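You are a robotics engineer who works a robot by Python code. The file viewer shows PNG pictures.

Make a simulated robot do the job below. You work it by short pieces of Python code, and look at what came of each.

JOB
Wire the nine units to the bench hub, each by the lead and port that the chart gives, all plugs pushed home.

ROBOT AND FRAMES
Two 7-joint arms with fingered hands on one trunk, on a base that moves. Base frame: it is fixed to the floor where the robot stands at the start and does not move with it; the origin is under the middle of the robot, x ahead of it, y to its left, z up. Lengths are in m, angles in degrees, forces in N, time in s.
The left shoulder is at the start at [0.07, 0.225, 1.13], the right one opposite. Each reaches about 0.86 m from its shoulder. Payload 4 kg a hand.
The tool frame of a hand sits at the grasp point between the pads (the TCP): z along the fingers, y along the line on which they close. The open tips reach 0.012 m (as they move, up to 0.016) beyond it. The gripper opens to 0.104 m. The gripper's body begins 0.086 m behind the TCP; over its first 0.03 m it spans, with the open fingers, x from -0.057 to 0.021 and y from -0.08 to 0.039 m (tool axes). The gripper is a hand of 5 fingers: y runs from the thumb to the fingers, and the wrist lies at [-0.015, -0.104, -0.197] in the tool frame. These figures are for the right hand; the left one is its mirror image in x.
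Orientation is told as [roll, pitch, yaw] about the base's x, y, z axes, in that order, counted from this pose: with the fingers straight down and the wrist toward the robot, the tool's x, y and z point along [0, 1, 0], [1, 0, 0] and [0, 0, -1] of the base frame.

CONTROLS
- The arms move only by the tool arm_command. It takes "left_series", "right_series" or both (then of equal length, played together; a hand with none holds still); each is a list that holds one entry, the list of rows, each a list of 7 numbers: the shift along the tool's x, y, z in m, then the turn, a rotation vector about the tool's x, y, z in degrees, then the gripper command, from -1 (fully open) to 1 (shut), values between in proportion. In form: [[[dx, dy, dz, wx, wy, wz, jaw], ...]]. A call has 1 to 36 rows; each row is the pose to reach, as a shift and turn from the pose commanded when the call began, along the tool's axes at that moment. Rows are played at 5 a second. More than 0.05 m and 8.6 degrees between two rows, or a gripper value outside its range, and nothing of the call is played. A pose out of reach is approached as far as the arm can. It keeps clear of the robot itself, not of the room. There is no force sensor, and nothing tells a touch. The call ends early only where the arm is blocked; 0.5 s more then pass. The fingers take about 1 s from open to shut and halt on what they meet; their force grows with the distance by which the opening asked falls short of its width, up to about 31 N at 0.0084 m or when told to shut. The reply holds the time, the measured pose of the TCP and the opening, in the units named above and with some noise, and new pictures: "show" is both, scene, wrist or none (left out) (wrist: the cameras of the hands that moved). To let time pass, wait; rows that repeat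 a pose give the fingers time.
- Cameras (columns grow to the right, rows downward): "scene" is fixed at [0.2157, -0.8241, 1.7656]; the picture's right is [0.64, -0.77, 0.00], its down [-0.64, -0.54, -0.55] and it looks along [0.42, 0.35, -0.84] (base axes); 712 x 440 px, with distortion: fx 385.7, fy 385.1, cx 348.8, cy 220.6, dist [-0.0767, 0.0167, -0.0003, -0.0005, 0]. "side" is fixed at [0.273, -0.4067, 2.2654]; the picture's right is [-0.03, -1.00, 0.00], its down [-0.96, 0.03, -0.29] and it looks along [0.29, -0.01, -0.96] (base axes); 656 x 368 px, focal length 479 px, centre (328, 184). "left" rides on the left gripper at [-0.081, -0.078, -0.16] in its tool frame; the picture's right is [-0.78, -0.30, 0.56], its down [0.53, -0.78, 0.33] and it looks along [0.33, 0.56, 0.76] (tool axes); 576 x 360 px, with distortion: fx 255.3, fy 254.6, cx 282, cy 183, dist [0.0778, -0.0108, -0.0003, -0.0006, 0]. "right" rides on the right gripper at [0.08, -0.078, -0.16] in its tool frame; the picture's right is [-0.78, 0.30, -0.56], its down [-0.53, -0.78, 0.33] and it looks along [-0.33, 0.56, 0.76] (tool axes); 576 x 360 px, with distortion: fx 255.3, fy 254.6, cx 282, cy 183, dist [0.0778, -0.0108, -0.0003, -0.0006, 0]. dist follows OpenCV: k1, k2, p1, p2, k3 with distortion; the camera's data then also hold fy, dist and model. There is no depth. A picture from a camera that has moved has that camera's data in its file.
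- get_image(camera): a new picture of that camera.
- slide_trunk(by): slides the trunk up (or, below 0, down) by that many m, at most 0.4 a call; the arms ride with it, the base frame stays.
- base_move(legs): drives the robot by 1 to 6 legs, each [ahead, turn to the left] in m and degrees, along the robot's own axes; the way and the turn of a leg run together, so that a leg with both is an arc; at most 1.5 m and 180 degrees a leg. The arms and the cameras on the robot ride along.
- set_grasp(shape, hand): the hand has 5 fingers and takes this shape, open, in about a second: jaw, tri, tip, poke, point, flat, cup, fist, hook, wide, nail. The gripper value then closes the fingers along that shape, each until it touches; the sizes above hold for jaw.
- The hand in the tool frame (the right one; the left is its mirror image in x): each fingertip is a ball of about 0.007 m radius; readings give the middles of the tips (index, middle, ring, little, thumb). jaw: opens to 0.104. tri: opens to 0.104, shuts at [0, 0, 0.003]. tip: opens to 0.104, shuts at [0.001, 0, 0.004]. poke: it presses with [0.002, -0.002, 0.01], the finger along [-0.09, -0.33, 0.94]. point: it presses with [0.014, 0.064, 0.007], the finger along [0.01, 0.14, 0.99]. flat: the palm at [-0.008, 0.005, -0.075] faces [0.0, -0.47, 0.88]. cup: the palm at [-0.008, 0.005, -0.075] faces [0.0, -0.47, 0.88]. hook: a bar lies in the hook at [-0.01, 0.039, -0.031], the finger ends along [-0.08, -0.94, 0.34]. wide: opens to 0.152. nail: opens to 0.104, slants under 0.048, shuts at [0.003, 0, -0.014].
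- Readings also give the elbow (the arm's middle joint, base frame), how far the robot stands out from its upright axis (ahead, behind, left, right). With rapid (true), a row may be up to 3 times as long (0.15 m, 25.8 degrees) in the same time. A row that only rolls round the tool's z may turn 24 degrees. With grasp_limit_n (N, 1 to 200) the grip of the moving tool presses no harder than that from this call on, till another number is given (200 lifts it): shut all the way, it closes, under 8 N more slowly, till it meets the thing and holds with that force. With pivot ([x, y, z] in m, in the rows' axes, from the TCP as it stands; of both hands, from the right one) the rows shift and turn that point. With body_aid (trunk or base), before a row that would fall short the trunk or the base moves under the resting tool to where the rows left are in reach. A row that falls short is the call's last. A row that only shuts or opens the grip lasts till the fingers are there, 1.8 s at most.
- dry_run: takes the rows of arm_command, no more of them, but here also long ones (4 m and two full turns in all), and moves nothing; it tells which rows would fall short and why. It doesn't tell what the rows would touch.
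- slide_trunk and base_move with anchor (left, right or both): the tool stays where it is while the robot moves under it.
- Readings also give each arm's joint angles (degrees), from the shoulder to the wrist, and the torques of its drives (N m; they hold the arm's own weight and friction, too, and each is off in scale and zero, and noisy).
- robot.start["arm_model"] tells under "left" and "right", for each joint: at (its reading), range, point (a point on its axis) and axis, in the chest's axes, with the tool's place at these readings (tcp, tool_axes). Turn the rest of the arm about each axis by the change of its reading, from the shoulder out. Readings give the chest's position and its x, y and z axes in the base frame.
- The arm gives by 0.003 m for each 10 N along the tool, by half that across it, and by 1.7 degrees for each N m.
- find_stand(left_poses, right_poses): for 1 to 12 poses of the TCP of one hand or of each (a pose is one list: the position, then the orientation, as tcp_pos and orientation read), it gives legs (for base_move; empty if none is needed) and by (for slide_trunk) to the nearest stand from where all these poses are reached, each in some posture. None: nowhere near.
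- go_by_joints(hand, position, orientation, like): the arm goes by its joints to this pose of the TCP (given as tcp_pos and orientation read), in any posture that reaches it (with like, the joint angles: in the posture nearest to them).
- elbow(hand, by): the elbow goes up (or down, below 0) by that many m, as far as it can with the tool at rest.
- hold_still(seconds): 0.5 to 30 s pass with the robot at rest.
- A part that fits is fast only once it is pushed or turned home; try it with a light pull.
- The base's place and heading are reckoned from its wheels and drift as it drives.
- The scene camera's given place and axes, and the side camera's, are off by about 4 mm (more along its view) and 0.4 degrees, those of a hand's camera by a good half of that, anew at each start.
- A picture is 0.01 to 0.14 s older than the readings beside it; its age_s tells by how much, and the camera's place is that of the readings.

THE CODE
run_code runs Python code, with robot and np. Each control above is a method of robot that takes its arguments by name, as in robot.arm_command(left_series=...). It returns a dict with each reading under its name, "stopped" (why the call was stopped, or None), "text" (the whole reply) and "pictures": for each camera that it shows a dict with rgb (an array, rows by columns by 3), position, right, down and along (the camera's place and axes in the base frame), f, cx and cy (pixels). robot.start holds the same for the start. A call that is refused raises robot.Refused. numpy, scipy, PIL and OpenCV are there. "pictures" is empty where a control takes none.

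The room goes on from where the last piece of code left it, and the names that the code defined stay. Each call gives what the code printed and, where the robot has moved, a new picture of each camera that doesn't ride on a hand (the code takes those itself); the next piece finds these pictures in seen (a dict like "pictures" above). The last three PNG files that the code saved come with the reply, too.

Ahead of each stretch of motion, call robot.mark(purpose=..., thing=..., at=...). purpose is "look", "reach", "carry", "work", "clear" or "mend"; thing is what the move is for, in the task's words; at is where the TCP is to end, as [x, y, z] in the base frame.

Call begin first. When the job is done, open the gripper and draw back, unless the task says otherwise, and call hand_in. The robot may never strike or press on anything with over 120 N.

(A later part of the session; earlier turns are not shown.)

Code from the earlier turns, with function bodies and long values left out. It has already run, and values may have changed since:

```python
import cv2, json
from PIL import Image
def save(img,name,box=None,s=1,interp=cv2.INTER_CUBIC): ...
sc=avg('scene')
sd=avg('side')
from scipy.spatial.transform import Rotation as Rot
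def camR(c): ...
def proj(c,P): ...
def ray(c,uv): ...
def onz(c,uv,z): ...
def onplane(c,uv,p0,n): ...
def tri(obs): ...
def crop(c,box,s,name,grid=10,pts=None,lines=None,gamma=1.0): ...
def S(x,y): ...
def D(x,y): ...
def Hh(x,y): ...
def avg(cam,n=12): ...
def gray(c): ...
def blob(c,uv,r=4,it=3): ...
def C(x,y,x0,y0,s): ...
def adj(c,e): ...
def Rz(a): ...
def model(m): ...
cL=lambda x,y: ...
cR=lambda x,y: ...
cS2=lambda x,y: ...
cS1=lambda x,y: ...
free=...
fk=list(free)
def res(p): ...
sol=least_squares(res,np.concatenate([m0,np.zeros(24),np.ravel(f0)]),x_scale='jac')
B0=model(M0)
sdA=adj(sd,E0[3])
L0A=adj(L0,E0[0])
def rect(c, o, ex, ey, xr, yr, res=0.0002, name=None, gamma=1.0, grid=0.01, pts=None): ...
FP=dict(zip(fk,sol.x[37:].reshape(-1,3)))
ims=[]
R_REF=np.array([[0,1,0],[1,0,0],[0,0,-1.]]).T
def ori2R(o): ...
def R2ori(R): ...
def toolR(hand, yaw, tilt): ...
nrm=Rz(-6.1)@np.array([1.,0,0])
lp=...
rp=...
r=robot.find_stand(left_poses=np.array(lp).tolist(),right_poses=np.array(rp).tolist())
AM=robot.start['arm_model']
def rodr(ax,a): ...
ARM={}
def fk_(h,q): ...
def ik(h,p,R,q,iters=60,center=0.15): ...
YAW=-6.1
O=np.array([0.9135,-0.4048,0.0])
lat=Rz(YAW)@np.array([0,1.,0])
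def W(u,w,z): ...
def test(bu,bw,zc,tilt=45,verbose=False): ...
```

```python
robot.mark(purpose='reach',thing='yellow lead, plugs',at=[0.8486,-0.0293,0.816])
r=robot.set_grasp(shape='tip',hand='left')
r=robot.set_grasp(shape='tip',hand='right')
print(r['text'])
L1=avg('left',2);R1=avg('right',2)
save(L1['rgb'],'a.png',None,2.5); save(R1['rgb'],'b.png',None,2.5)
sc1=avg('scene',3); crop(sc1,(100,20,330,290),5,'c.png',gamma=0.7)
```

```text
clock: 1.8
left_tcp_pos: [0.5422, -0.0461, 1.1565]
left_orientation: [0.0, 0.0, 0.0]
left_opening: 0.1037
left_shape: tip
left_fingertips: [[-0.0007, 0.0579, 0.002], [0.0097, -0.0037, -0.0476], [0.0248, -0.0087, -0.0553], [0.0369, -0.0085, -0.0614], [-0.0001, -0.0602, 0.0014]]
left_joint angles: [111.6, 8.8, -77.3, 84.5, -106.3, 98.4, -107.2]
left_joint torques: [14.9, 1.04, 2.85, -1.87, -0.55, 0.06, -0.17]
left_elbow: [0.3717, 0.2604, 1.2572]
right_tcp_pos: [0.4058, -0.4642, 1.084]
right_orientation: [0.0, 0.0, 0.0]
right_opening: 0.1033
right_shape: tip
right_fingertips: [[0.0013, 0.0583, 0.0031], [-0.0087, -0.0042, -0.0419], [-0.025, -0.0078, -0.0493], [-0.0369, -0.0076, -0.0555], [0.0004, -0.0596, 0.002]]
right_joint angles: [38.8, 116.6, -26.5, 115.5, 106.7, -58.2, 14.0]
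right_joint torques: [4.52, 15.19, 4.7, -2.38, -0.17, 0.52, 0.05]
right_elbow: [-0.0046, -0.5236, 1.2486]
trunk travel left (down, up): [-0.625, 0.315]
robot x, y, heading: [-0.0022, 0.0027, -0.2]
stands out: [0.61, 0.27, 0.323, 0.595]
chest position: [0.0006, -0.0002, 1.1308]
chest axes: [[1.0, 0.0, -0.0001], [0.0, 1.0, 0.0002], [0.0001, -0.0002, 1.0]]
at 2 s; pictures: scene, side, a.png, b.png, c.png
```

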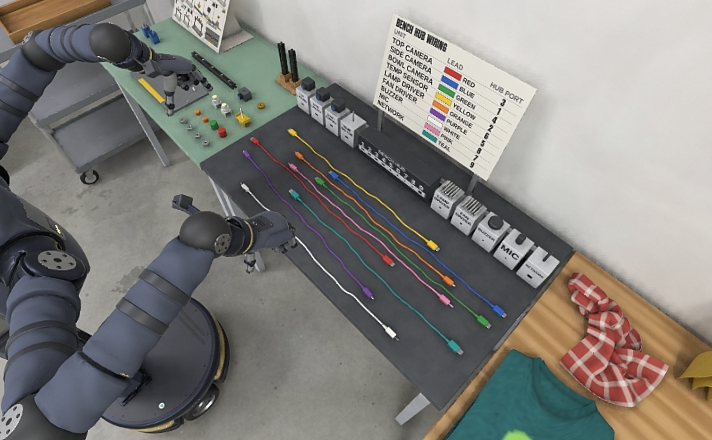

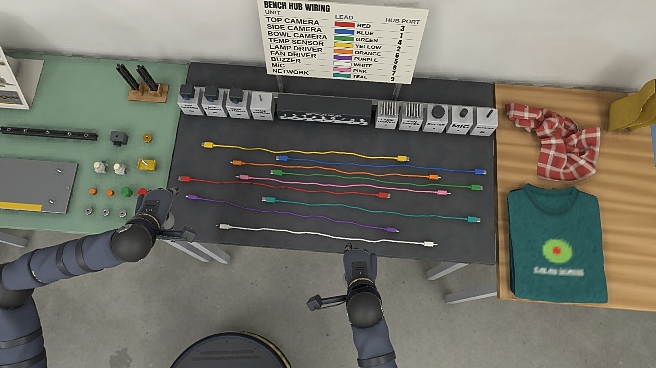

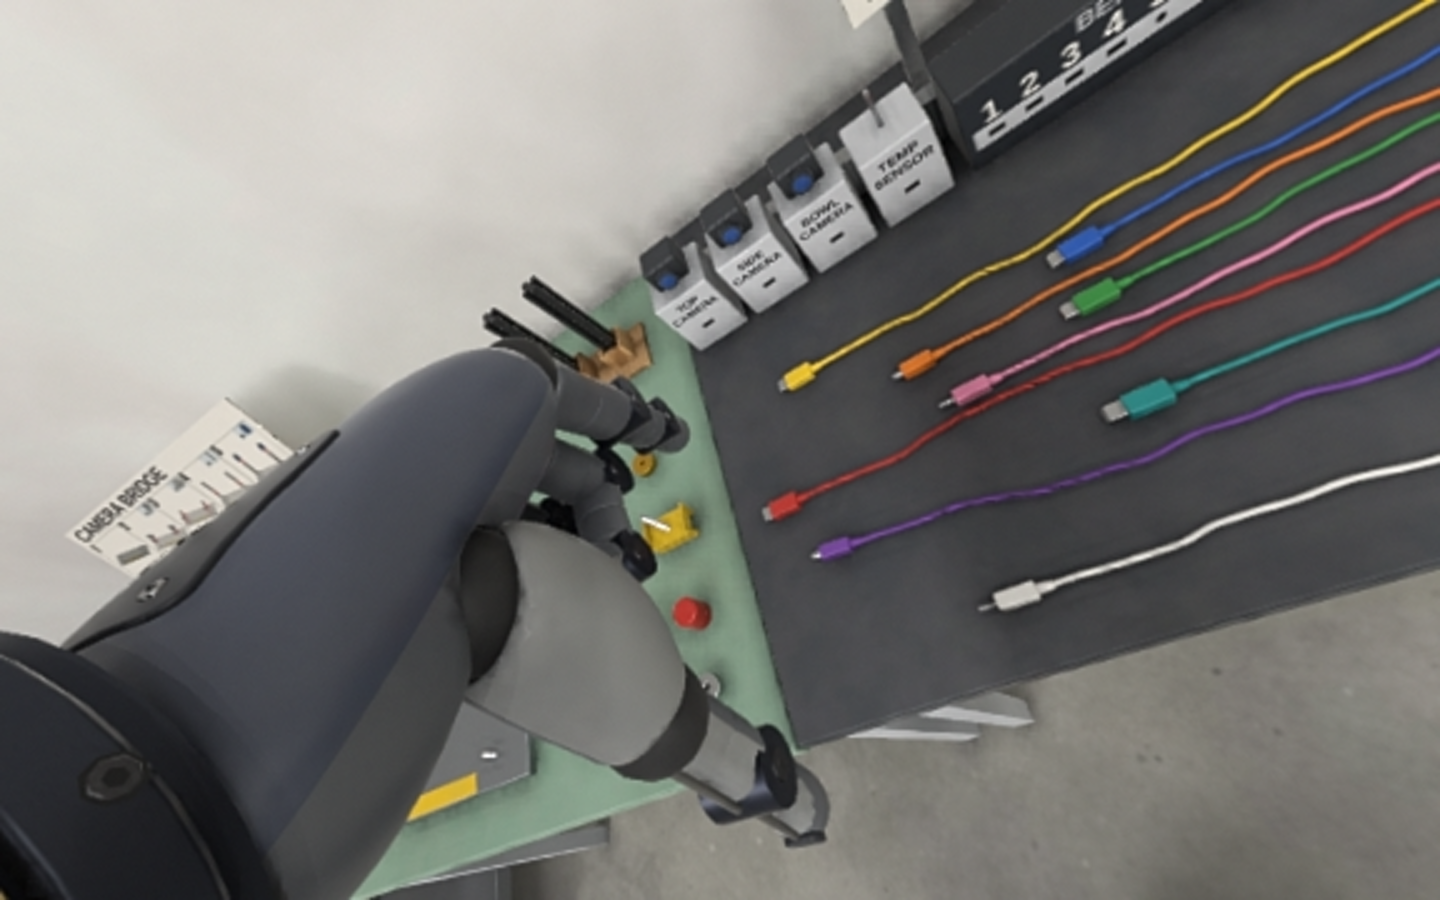

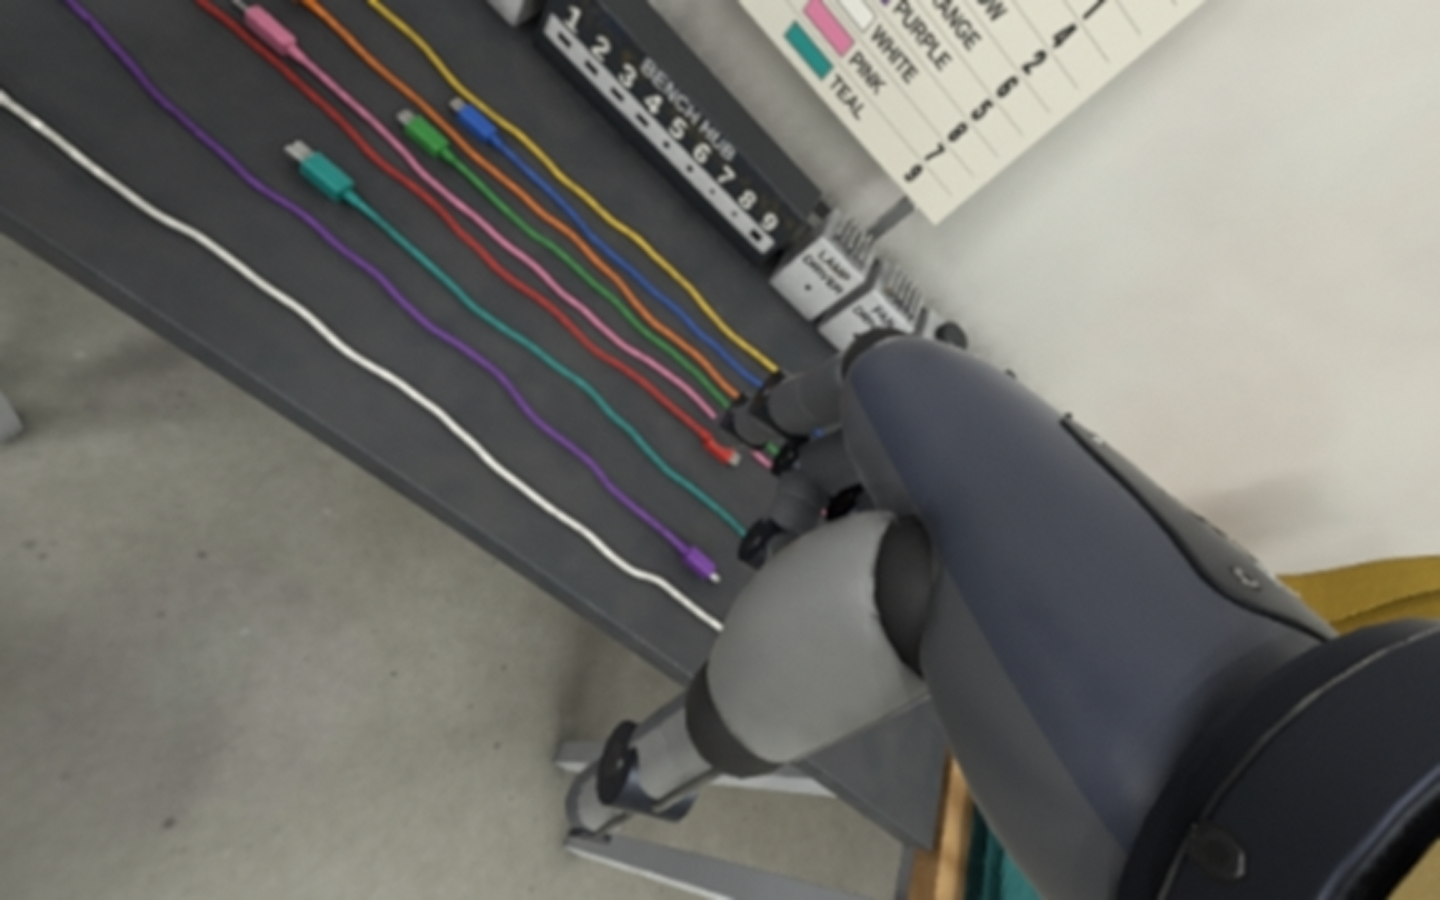

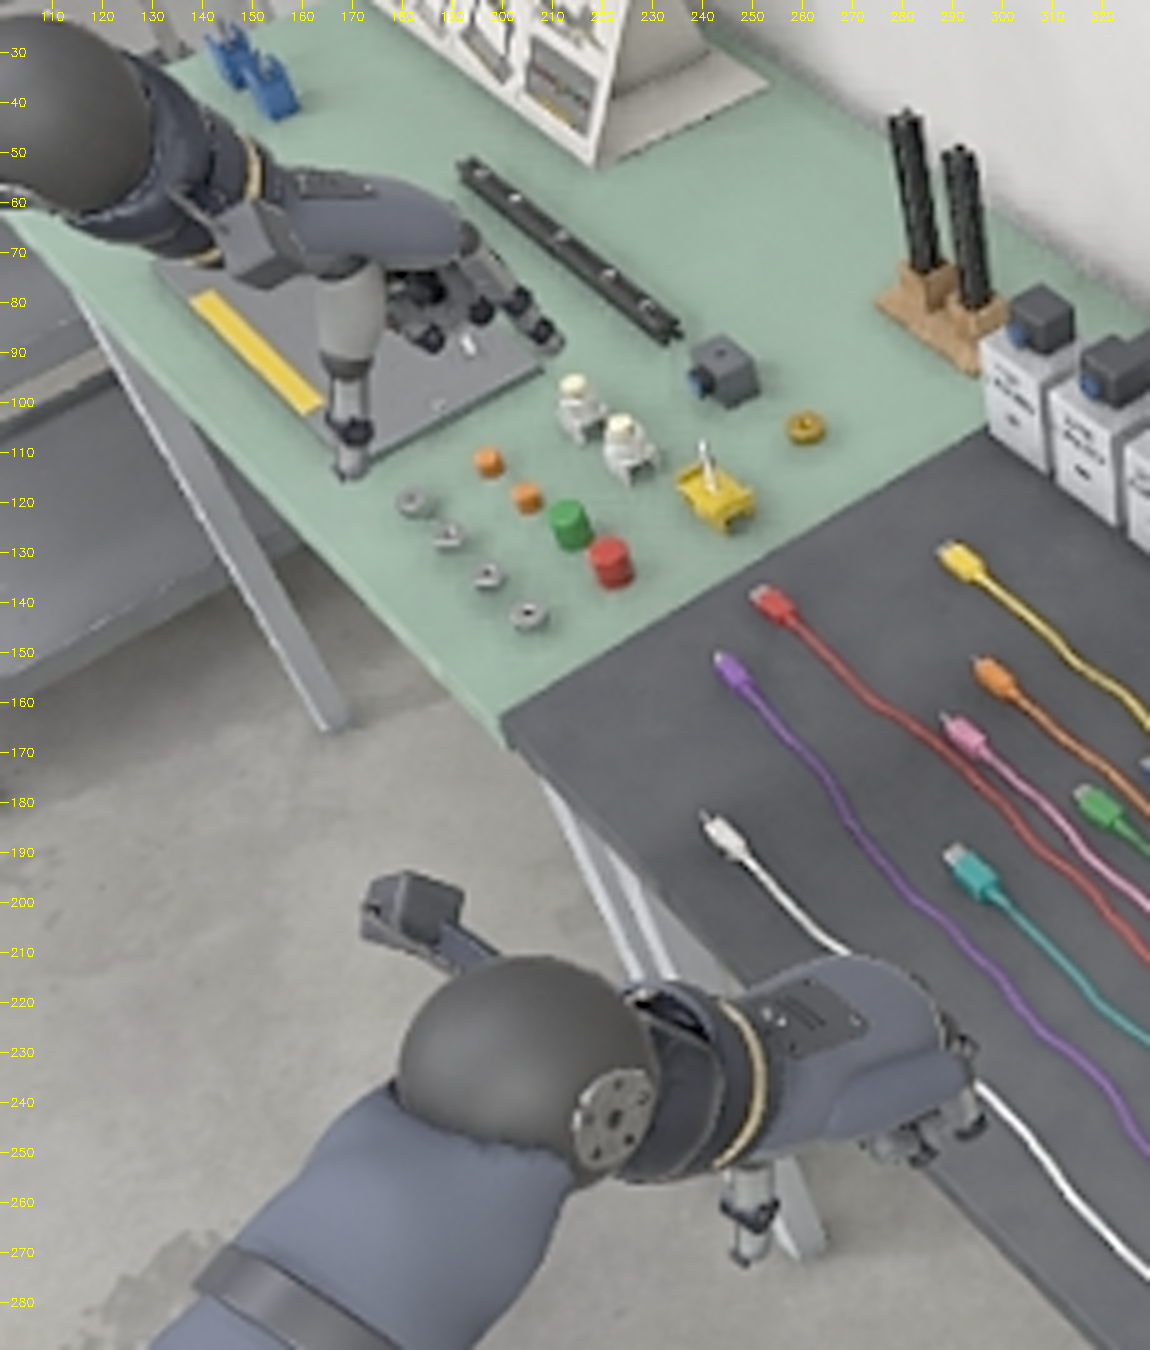

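```python
ST={}; CMD={}; LOG=[]
def upd(r):
    for k,v in r.items():
        if k not in('pictures','text'): ST[k]=v
    LOG.append({k:v for k,v in r.items() if k not in('pictures','text')})
    return r
def pose(h): return np.array(ST[h+'_tcp_pos']),ori2R(ST[h+'_orientation'])
def sync(h=None):
    for k in ([h] if h else ['left','right']):
        p,R=pose(k); CMD[k]=[p,R,CMD[k][2] if k in CMD else -1.0]
upd(r); sync()
VIEWS=[]
def shot(h,n=3,tag=''):
    c=avg(h,n); c.pop('reply'); c['hand']=h; c['tag']=tag; c['epoch']=EPOCH
    if h in('left','right'):
        c['tp'],c['tR']=pose(h); c['tips']=np.array(ST[h+'_fingertips']); c['open']=ST[h+'_opening']; c['q']=np.array(ST[h+'_joint angles'])
        c['other']=pose('left' if h=='right' else 'right')
    c['id']=len(VIEWS); VIEWS.append(c); return c
EPOCH=0
L1=shot('left',2,'start');R1=shot('right',2,'start')
for c in (L1,R1):
    print(c['tR'].T@(c['position']-c['tp']),'\n',camR(c)@c['tR'])
TILT=40
pl=np.array([0.56,0.40,1.04]); pr=np.array([0.56,-0.227,1.04])
ql=ik('left',pl-[0,0,1.1308],toolR('left',90,TILT),[38,47,-58,95,1,-81,32]); qr=ik('right',pr-[0,0,1.1308],toolR('right',-90,TILT),[38,30,-58,95,1,-81,32])
print(ql[:3],qr[:3])
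```

```text
[-0.0818 -0.0769 -0.1587] 
 [[-0.7766 -0.2955  0.5565]
 [ 0.5334 -0.7784  0.3311]
 [ 0.3353  0.5539  0.7621]]
[ 0.081  -0.0777 -0.1608] 
 [[-0.7762  0.2955 -0.557 ]
 [-0.535  -0.7761  0.3339]
 [-0.3336  0.5571  0.7605]]
(array([ 86.3178,  60.6364, -72.6393, 110.8497,  40.179 , -99.0783,  25.0764]), np.float64(1.8862892673004796e-16), np.float64(15.92168234927324)) (array([ 111.9467,   34.5341, -104.3495,  108.1997,   57.6163, -101.9035,   54.1699]), np.float64(2.70532372764863e-16), np.float64(13.096473688487265))
at 2 s; pictures: none, as the robot has not moved
```

```python
from scipy.spatial.transform import Slerp
def jaw(o): return float(np.clip(1-2*o/0.104,-1,1))
def torows(h,seq):
    p0,R0_,_=CMD[h]
    return [[*map(float,R0_.T@(p-p0)),*map(float,np.degrees(Rot.from_matrix(R0_.T@R).as_rotvec())),float(j)] for p,R,j in seq]
def play(left=None,right=None,dry=False,**kw):
    seqs={k:list(v) for k,v in(('left',left),('right',right)) if v is not None}
    n=max(len(v) for v in seqs.values())
    for v in seqs.values(): v+= [v[-1]]*(n-len(v))
    args={k+'_series':[torows(k,v)] for k,v in seqs.items()}
    if dry:
        r=robot.dry_run(**args); print('DRY',n,r['text']); return r
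    r=upd(robot.arm_command(**args,**kw))
    for k,v in seqs.items(): CMD[k]=[np.array(v[-1][0]),np.array(v[-1][1]),v[-1][2]]
    LOG[-1]['cmd']={k:[np.array(x) for x in v] for k,v in CMD.items()}
    if r['stopped']: print('STOPPED',r['stopped'],r['text'])
    rep(list(seqs)); return r
def rep(hs=('left','right')):
    for k in hs:
        p,R=pose(k); T=np.array(ST[k+'_fingertips'])
        print(k,'t',ST['clock'],'p',p,'err mm',np.round((p-CMD[k][0])*1000,2),'deg',np.round(np.degrees(Rot.from_matrix(R@CMD[k][1].T).as_rotvec()),2),'open',ST[k+'_opening'],'idx',np.round(T[0]*1000,1),'thb',np.round(T[4]*1000,1),'q',np.round(ST[k+'_joint angles']).astype(int).tolist())
def ease(t): return t*t*(3-2*t)
def path(h,ctrl,R1_,j1=None,n=None,rwin=(0,1),jwin=(0,1),start=None,vmax=0.04,wmax=7.5):
    # Bezier from the commanded pose through control points; turn and grip change inside the windows
    p0,R0_,j0=start if start is not None else CMD[h]; j1=j0 if j1 is None else j1
    Pp=[np.array(p0)]+[np.array(c,float) for c in ctrl]; rv=Rot.from_matrix(R1_@R0_.T).as_rotvec()
    def at(t):
        s=ease(t); Q=list(Pp)
        while len(Q)>1: Q=[a*(1-s)+b*s for a,b in zip(Q[:-1],Q[1:])]
        a=ease(np.clip((t-rwin[0])/(rwin[1]-rwin[0]),0,1)); b=np.clip((t-jwin[0])/(jwin[1]-jwin[0]),0,1)
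        return Q[0],Rot.from_rotvec(rv*a).as_matrix()@R0_,j0+(j1-j0)*b
    for m in range(n or 1,80):
        seq=[at((i+1)/m) for i in range(m)]; pr=[(p0,R0_,j0)]+seq
        if all(np.linalg.norm(a[0]-b[0])<=vmax and np.degrees(Rot.from_matrix(a[1].T@b[1]).magnitude())<=wmax for a,b in zip(pr[:-1],pr[1:])): return seq
robot.mark(purpose='reach',thing='yellow lead, plugs',at=[0.8486,-0.0293,0.816])
r=upd(robot.slide_trunk(by=0.06)); sync(); rep()
L2=shot('left',2,'up');R2=shot('right',2,'up')
pl=np.array([0.55,0.40,1.02]); pr=np.array([0.55,-0.227,1.02])
ql=ik('left',pl-[0,0,1.1908],toolR('left',90,TILT),[38,47,-58,95,1,-81,32]); print(ql[:3])
r=upd(robot.go_by_joints(hand='left',position=pl.tolist(),orientation=R2ori(toolR('left',90,TILT)).tolist(),like=ql[0].tolist())); print(r['stopped'])
CMD['left']=[pl,toolR('left',90,TILT),-1.0]; rep()
sq=path('right',[pr],toolR('right',-90,TILT),jaw(0.03))
play(right=sq,dry=True)
```

```text
left t 3.1 p [ 0.5431 -0.0468  1.2144] err mm [0. 0. 0.] deg [0. 0. 0.] open 0.1037 idx [-0.7 57.9  2. ] thb [ -0.1 -60.2   1.4] q [111, 9, -77, 85, -106, 98, -107]
right t 3.1 p [ 0.4065 -0.463   1.1443] err mm [0. 0. 0.] deg [0. 0. 0.] open 0.1037 idx [ 1.4 58.6  2.4] thb [ -0.2 -59.8   1.6] q [39, 117, -27, 116, 107, -58, 14]
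(array([ 67.4258,  61.437 , -64.246 , 114.439 ,  29.9108, -96.1543,  28.3833]), np.float64(2.618989171856608e-16), np.float64(18.84571275541296))
None
left t 8.1 p [0.5502 0.399  1.0207] err mm [ 0.2 -1.   0.7] deg [-0.1 -0.3 -0.2] open 0.1037 idx [-0.7 57.9  2. ] thb [ -0.1 -60.2   1.4] q [65, 61, -61, 115, 29, -97, 28]
right t 8.1 p [ 0.4064 -0.4628  1.1449] err mm [-0.1  0.2  0.6] deg [ 0.  -0.1  0. ] open 0.1037 idx [ 1.4 58.6  2.4] thb [ -0.2 -59.8   1.6] q [39, 116, -27, 116, 107, -58, 14]
DRY 12 right hand would fall short: row 12 (row 12: joint 1, 2 at its end (1 is at the shoulder); short by 0.007 m and 1.0 degrees; another posture of the arm reaches the last pose; with body_aid the robot looks for a place from which the rows are in reach)
right fingertips at the last pose, as now bent (base frame): [[0.608, -0.228, 1.019], [0.546, -0.204, 1.063], [0.543, -0.211, 1.079], [0.542, -0.216, 1.092], [0.49, -0.229, 1.019]]
at 8 s; pictures: scene, side
```

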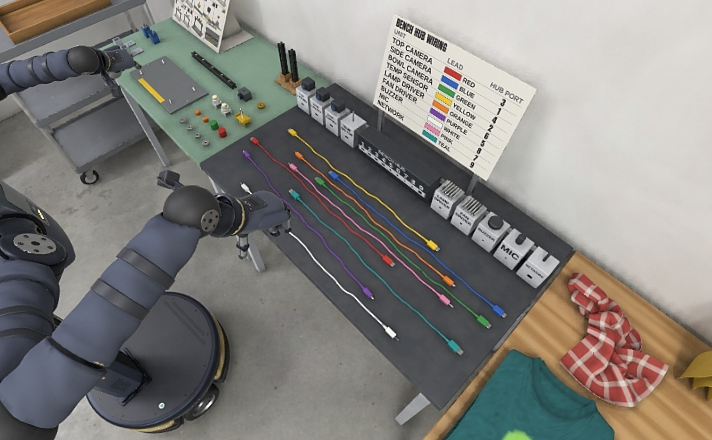

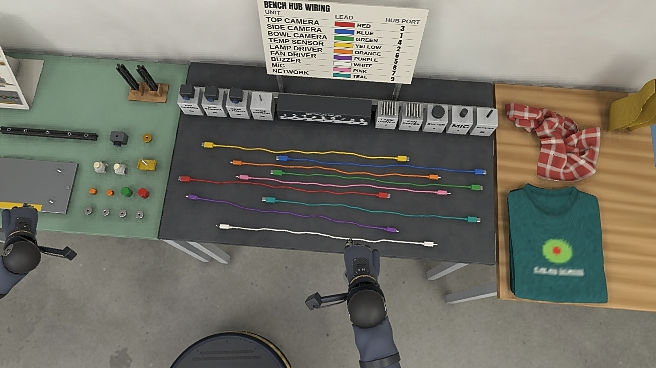

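```python
qr=ik('right',pr-[0,0,1.1908],toolR('right',-90,TILT),[60,30,-70,110,20,-100,30],iters=30,center=0.02); print(qr[:3])
r=upd(robot.go_by_joints(hand='right',position=pr.tolist(),orientation=R2ori(toolR('right',-90,TILT)).tolist(),like=qr[0].tolist())); print(r['stopped'])
CMD['right']=[pr,toolR('right',-90,TILT),-1.0]; rep(); print(ST['stands out'],ST['right_elbow'],ST['left_elbow'],ST['robot x, y, heading'])
R3=shot('right',3,'ready0'); save(R3['rgb'],'a.png',None,2)
```

```text
(array([  74.7772,   35.1188,  -73.6452,  111.7508,   27.6811, -115.    ,   41.5329]), np.float64(0.006161857040448482), np.float64(0.0))
None
left t 11.3 p [0.5509 0.3993 1.0197] err mm [ 0.9 -0.7 -0.3] deg [-0.1 -0.2 -0.1] open 0.1037 idx [-0.7 57.9  2. ] thb [ -0.1 -60.2   1.4] q [66, 61, -62, 115, 29, -96, 28]
right t 11.3 p [ 0.5494 -0.2264  1.0194] err mm [-0.6  0.6 -0.6] deg [ 0.   0.2 -0.3] open 0.1039 idx [ 1.4 58.6  2.4] thb [ -0.2 -59.8   1.6] q [77, 35, -76, 112, 30, -116, 44]
[0.618, 0.27, 0.582, 0.469] [0.3426, -0.4013, 1.1307] [0.2334, 0.5042, 1.128] [-0.0022, 0.0027, -0.2]
at 11 s; pictures: scene, side, a.png
```

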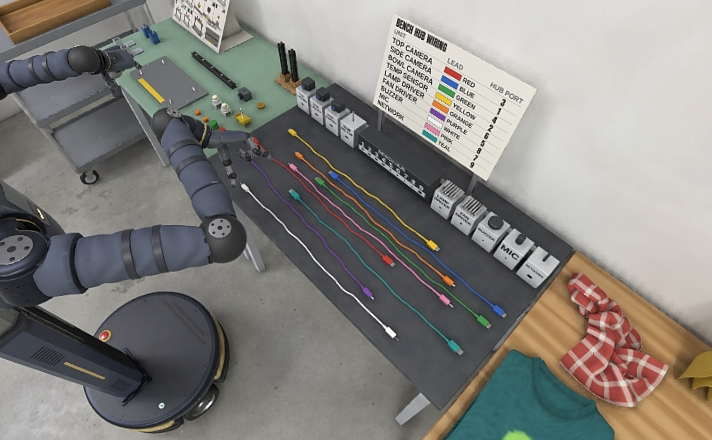

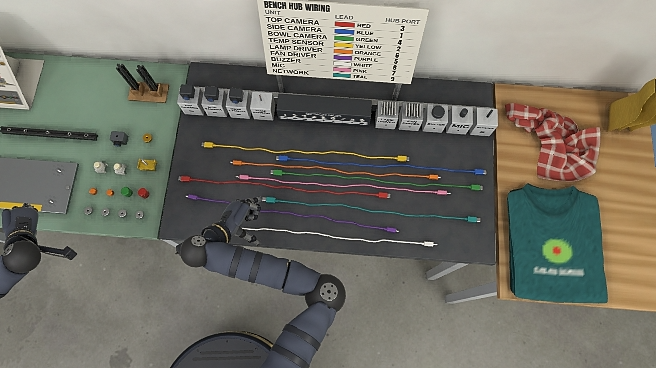

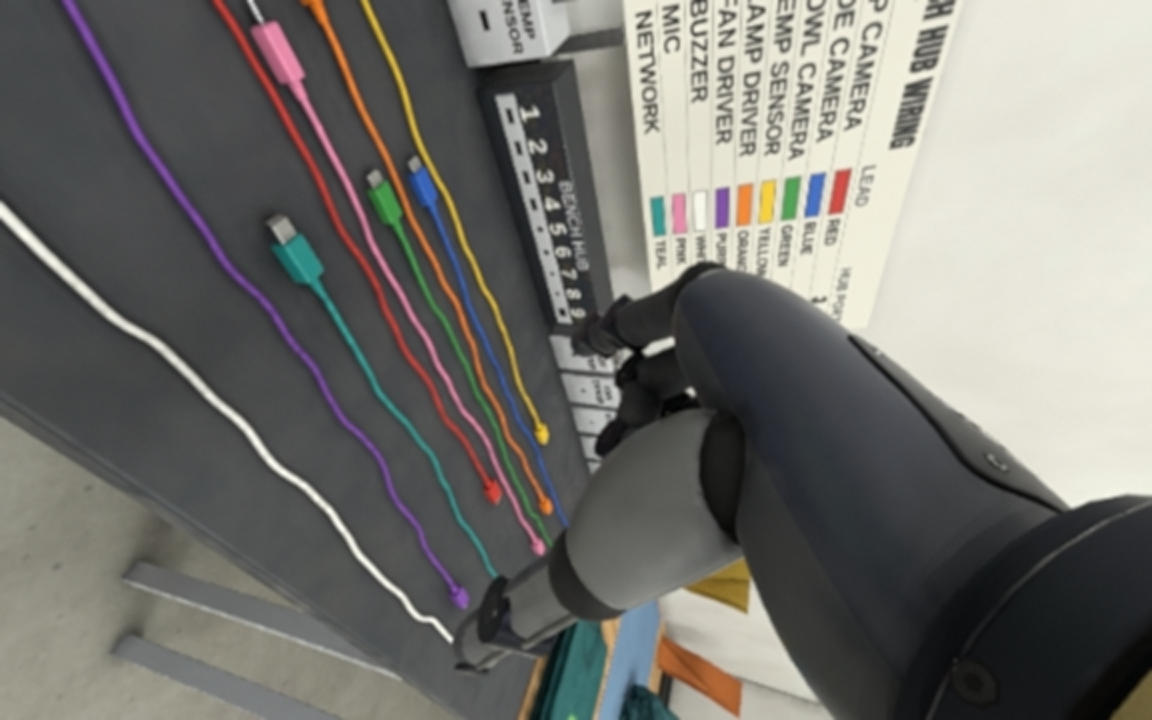

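```python
robot.mark(purpose='reach',thing='yellow lead, plugs',at=[0.8486,-0.0293,0.816])
r=upd(robot.base_move(legs=[[0,-63.7],[0.347,0],[0.1005,57.6]])); print(r['text']); sync()
EPOCH=1
L4=shot('left',3,'ready');R4=shot('right',3,'ready')
save(L4['rgb'],'a.png',None,2);save(R4['rgb'],'b.png',None,2)
```

```text
clock: 19.0
left_tcp_pos: [0.822, -0.0403, 1.0198]
left_orientation: [39.9, -0.1, -6.9]
left_opening: 0.1037
left_shape: tip
left_fingertips: [[-0.0007, 0.0579, 0.002], [0.0097, -0.0037, -0.0476], [0.0248, -0.0087, -0.0553], [0.0369, -0.0085, -0.0614], [-0.0001, -0.0602, 0.0014]]
left_joint angles: [65.5, 61.1, -61.8, 114.5, 29.3, -96.5, 27.5]
left_joint torques: [11.79, 2.84, 3.29, 1.05, -0.82, 0.4, -0.18]
left_elbow: [0.5191, 0.1016, 1.1289]
right_tcp_pos: [0.7479, -0.6628, 1.0203]
right_orientation: [-39.8, 0.0, -6.5]
right_opening: 0.1039
right_shape: tip
right_fingertips: [[0.0014, 0.0586, 0.0024], [-0.0094, -0.004, -0.0466], [-0.0255, -0.0075, -0.0552], [-0.0371, -0.0076, -0.0624], [-0.0002, -0.0598, 0.0016]]
right_joint angles: [76.8, 35.7, -76.1, 111.9, 29.6, -115.1, 43.3]
right_joint torques: [18.85, 1.69, 4.42, 0.78, -0.75, 0.04, 0.12]
right_elbow: [0.5219, -0.8096, 1.1336]
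trunk travel left (down, up): [-0.686, 0.254]
robot x, y, heading: [0.2257, -0.3717, -6.6]
stands out: [0.617, 0.27, 0.581, 0.471]
chest position: [0.2283, -0.3724, 1.1892]
chest axes: [[0.9932, -0.1167, 0.0003], [0.1167, 0.9932, 0.0003], [-0.0003, -0.0003, 1.0]]
at 19 s; pictures: scene, side, a.png, b.png
```

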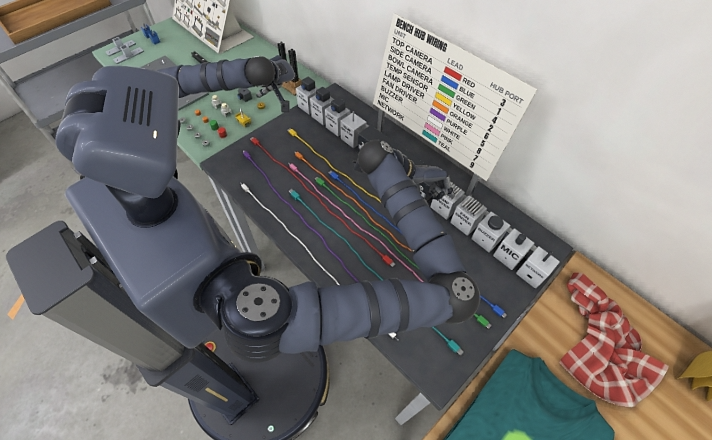

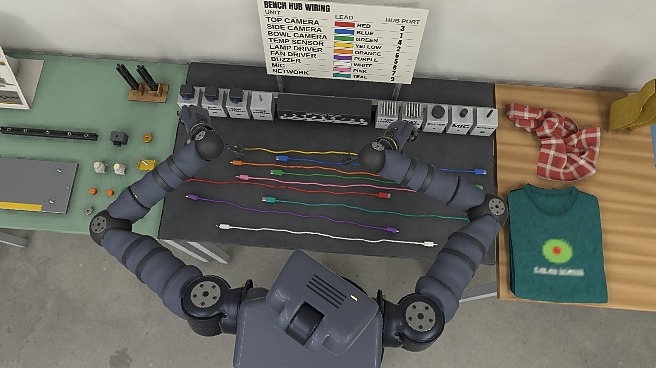

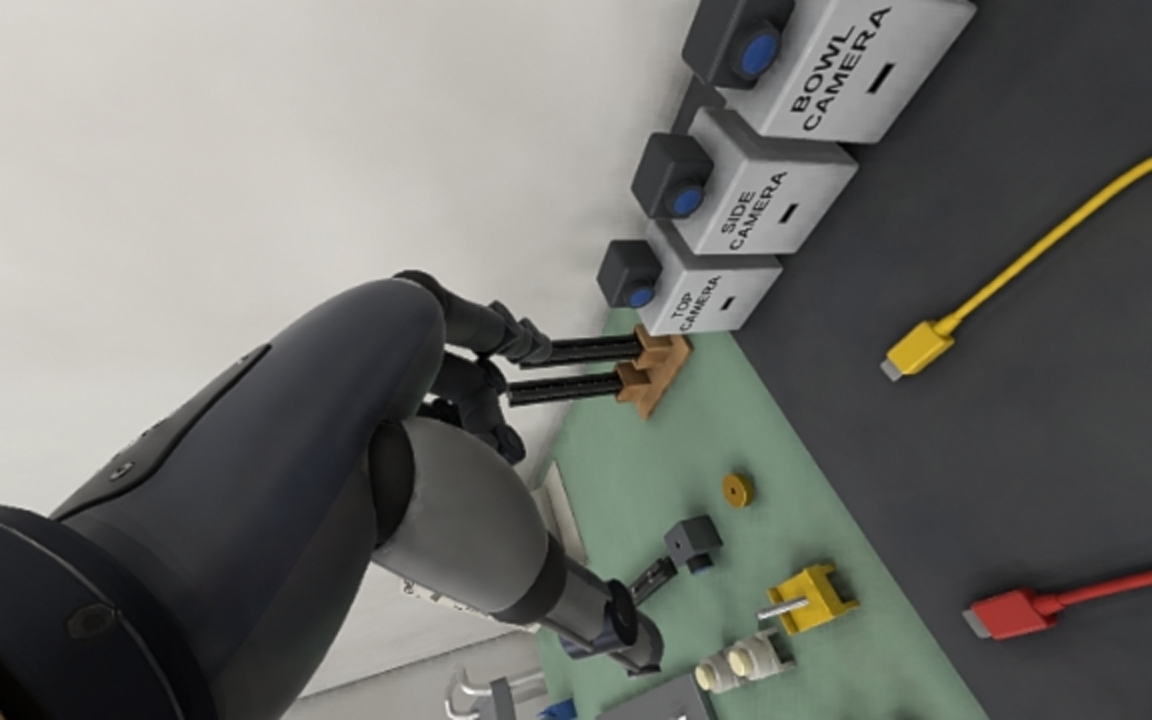

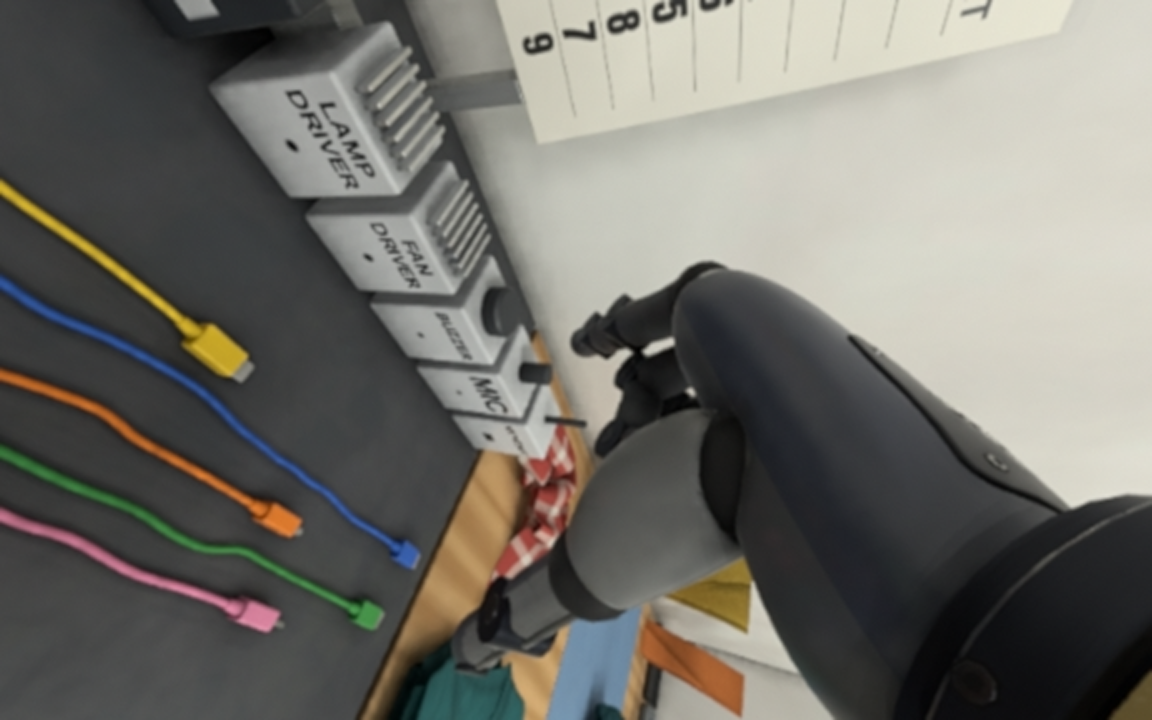

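```python
a=crop(L4,(425,145,495,200),10,None); b=crop(R4,(75,145,145,200),10,None)
c=crop(L4,(410,15,480,70),10,None); d=crop(R4,(110,50,180,105),10,None)
Image.fromarray(np.vstack([np.hstack([a,b]),np.hstack([c,d])])).save('a.png')
a=crop(L4,(470,280,540,335),10,None); b=crop(R3,(120,95,190,150),10,None)
c=crop(R4,(95,235,165,330),10,None); d=crop(R3,(105,0,175,95),10,None)
Image.fromarray(np.vstack([np.hstack([a,b]),np.hstack([c,d])])).save('b.png')
```

```text
at 19 s; pictures: a.png, b.png
```

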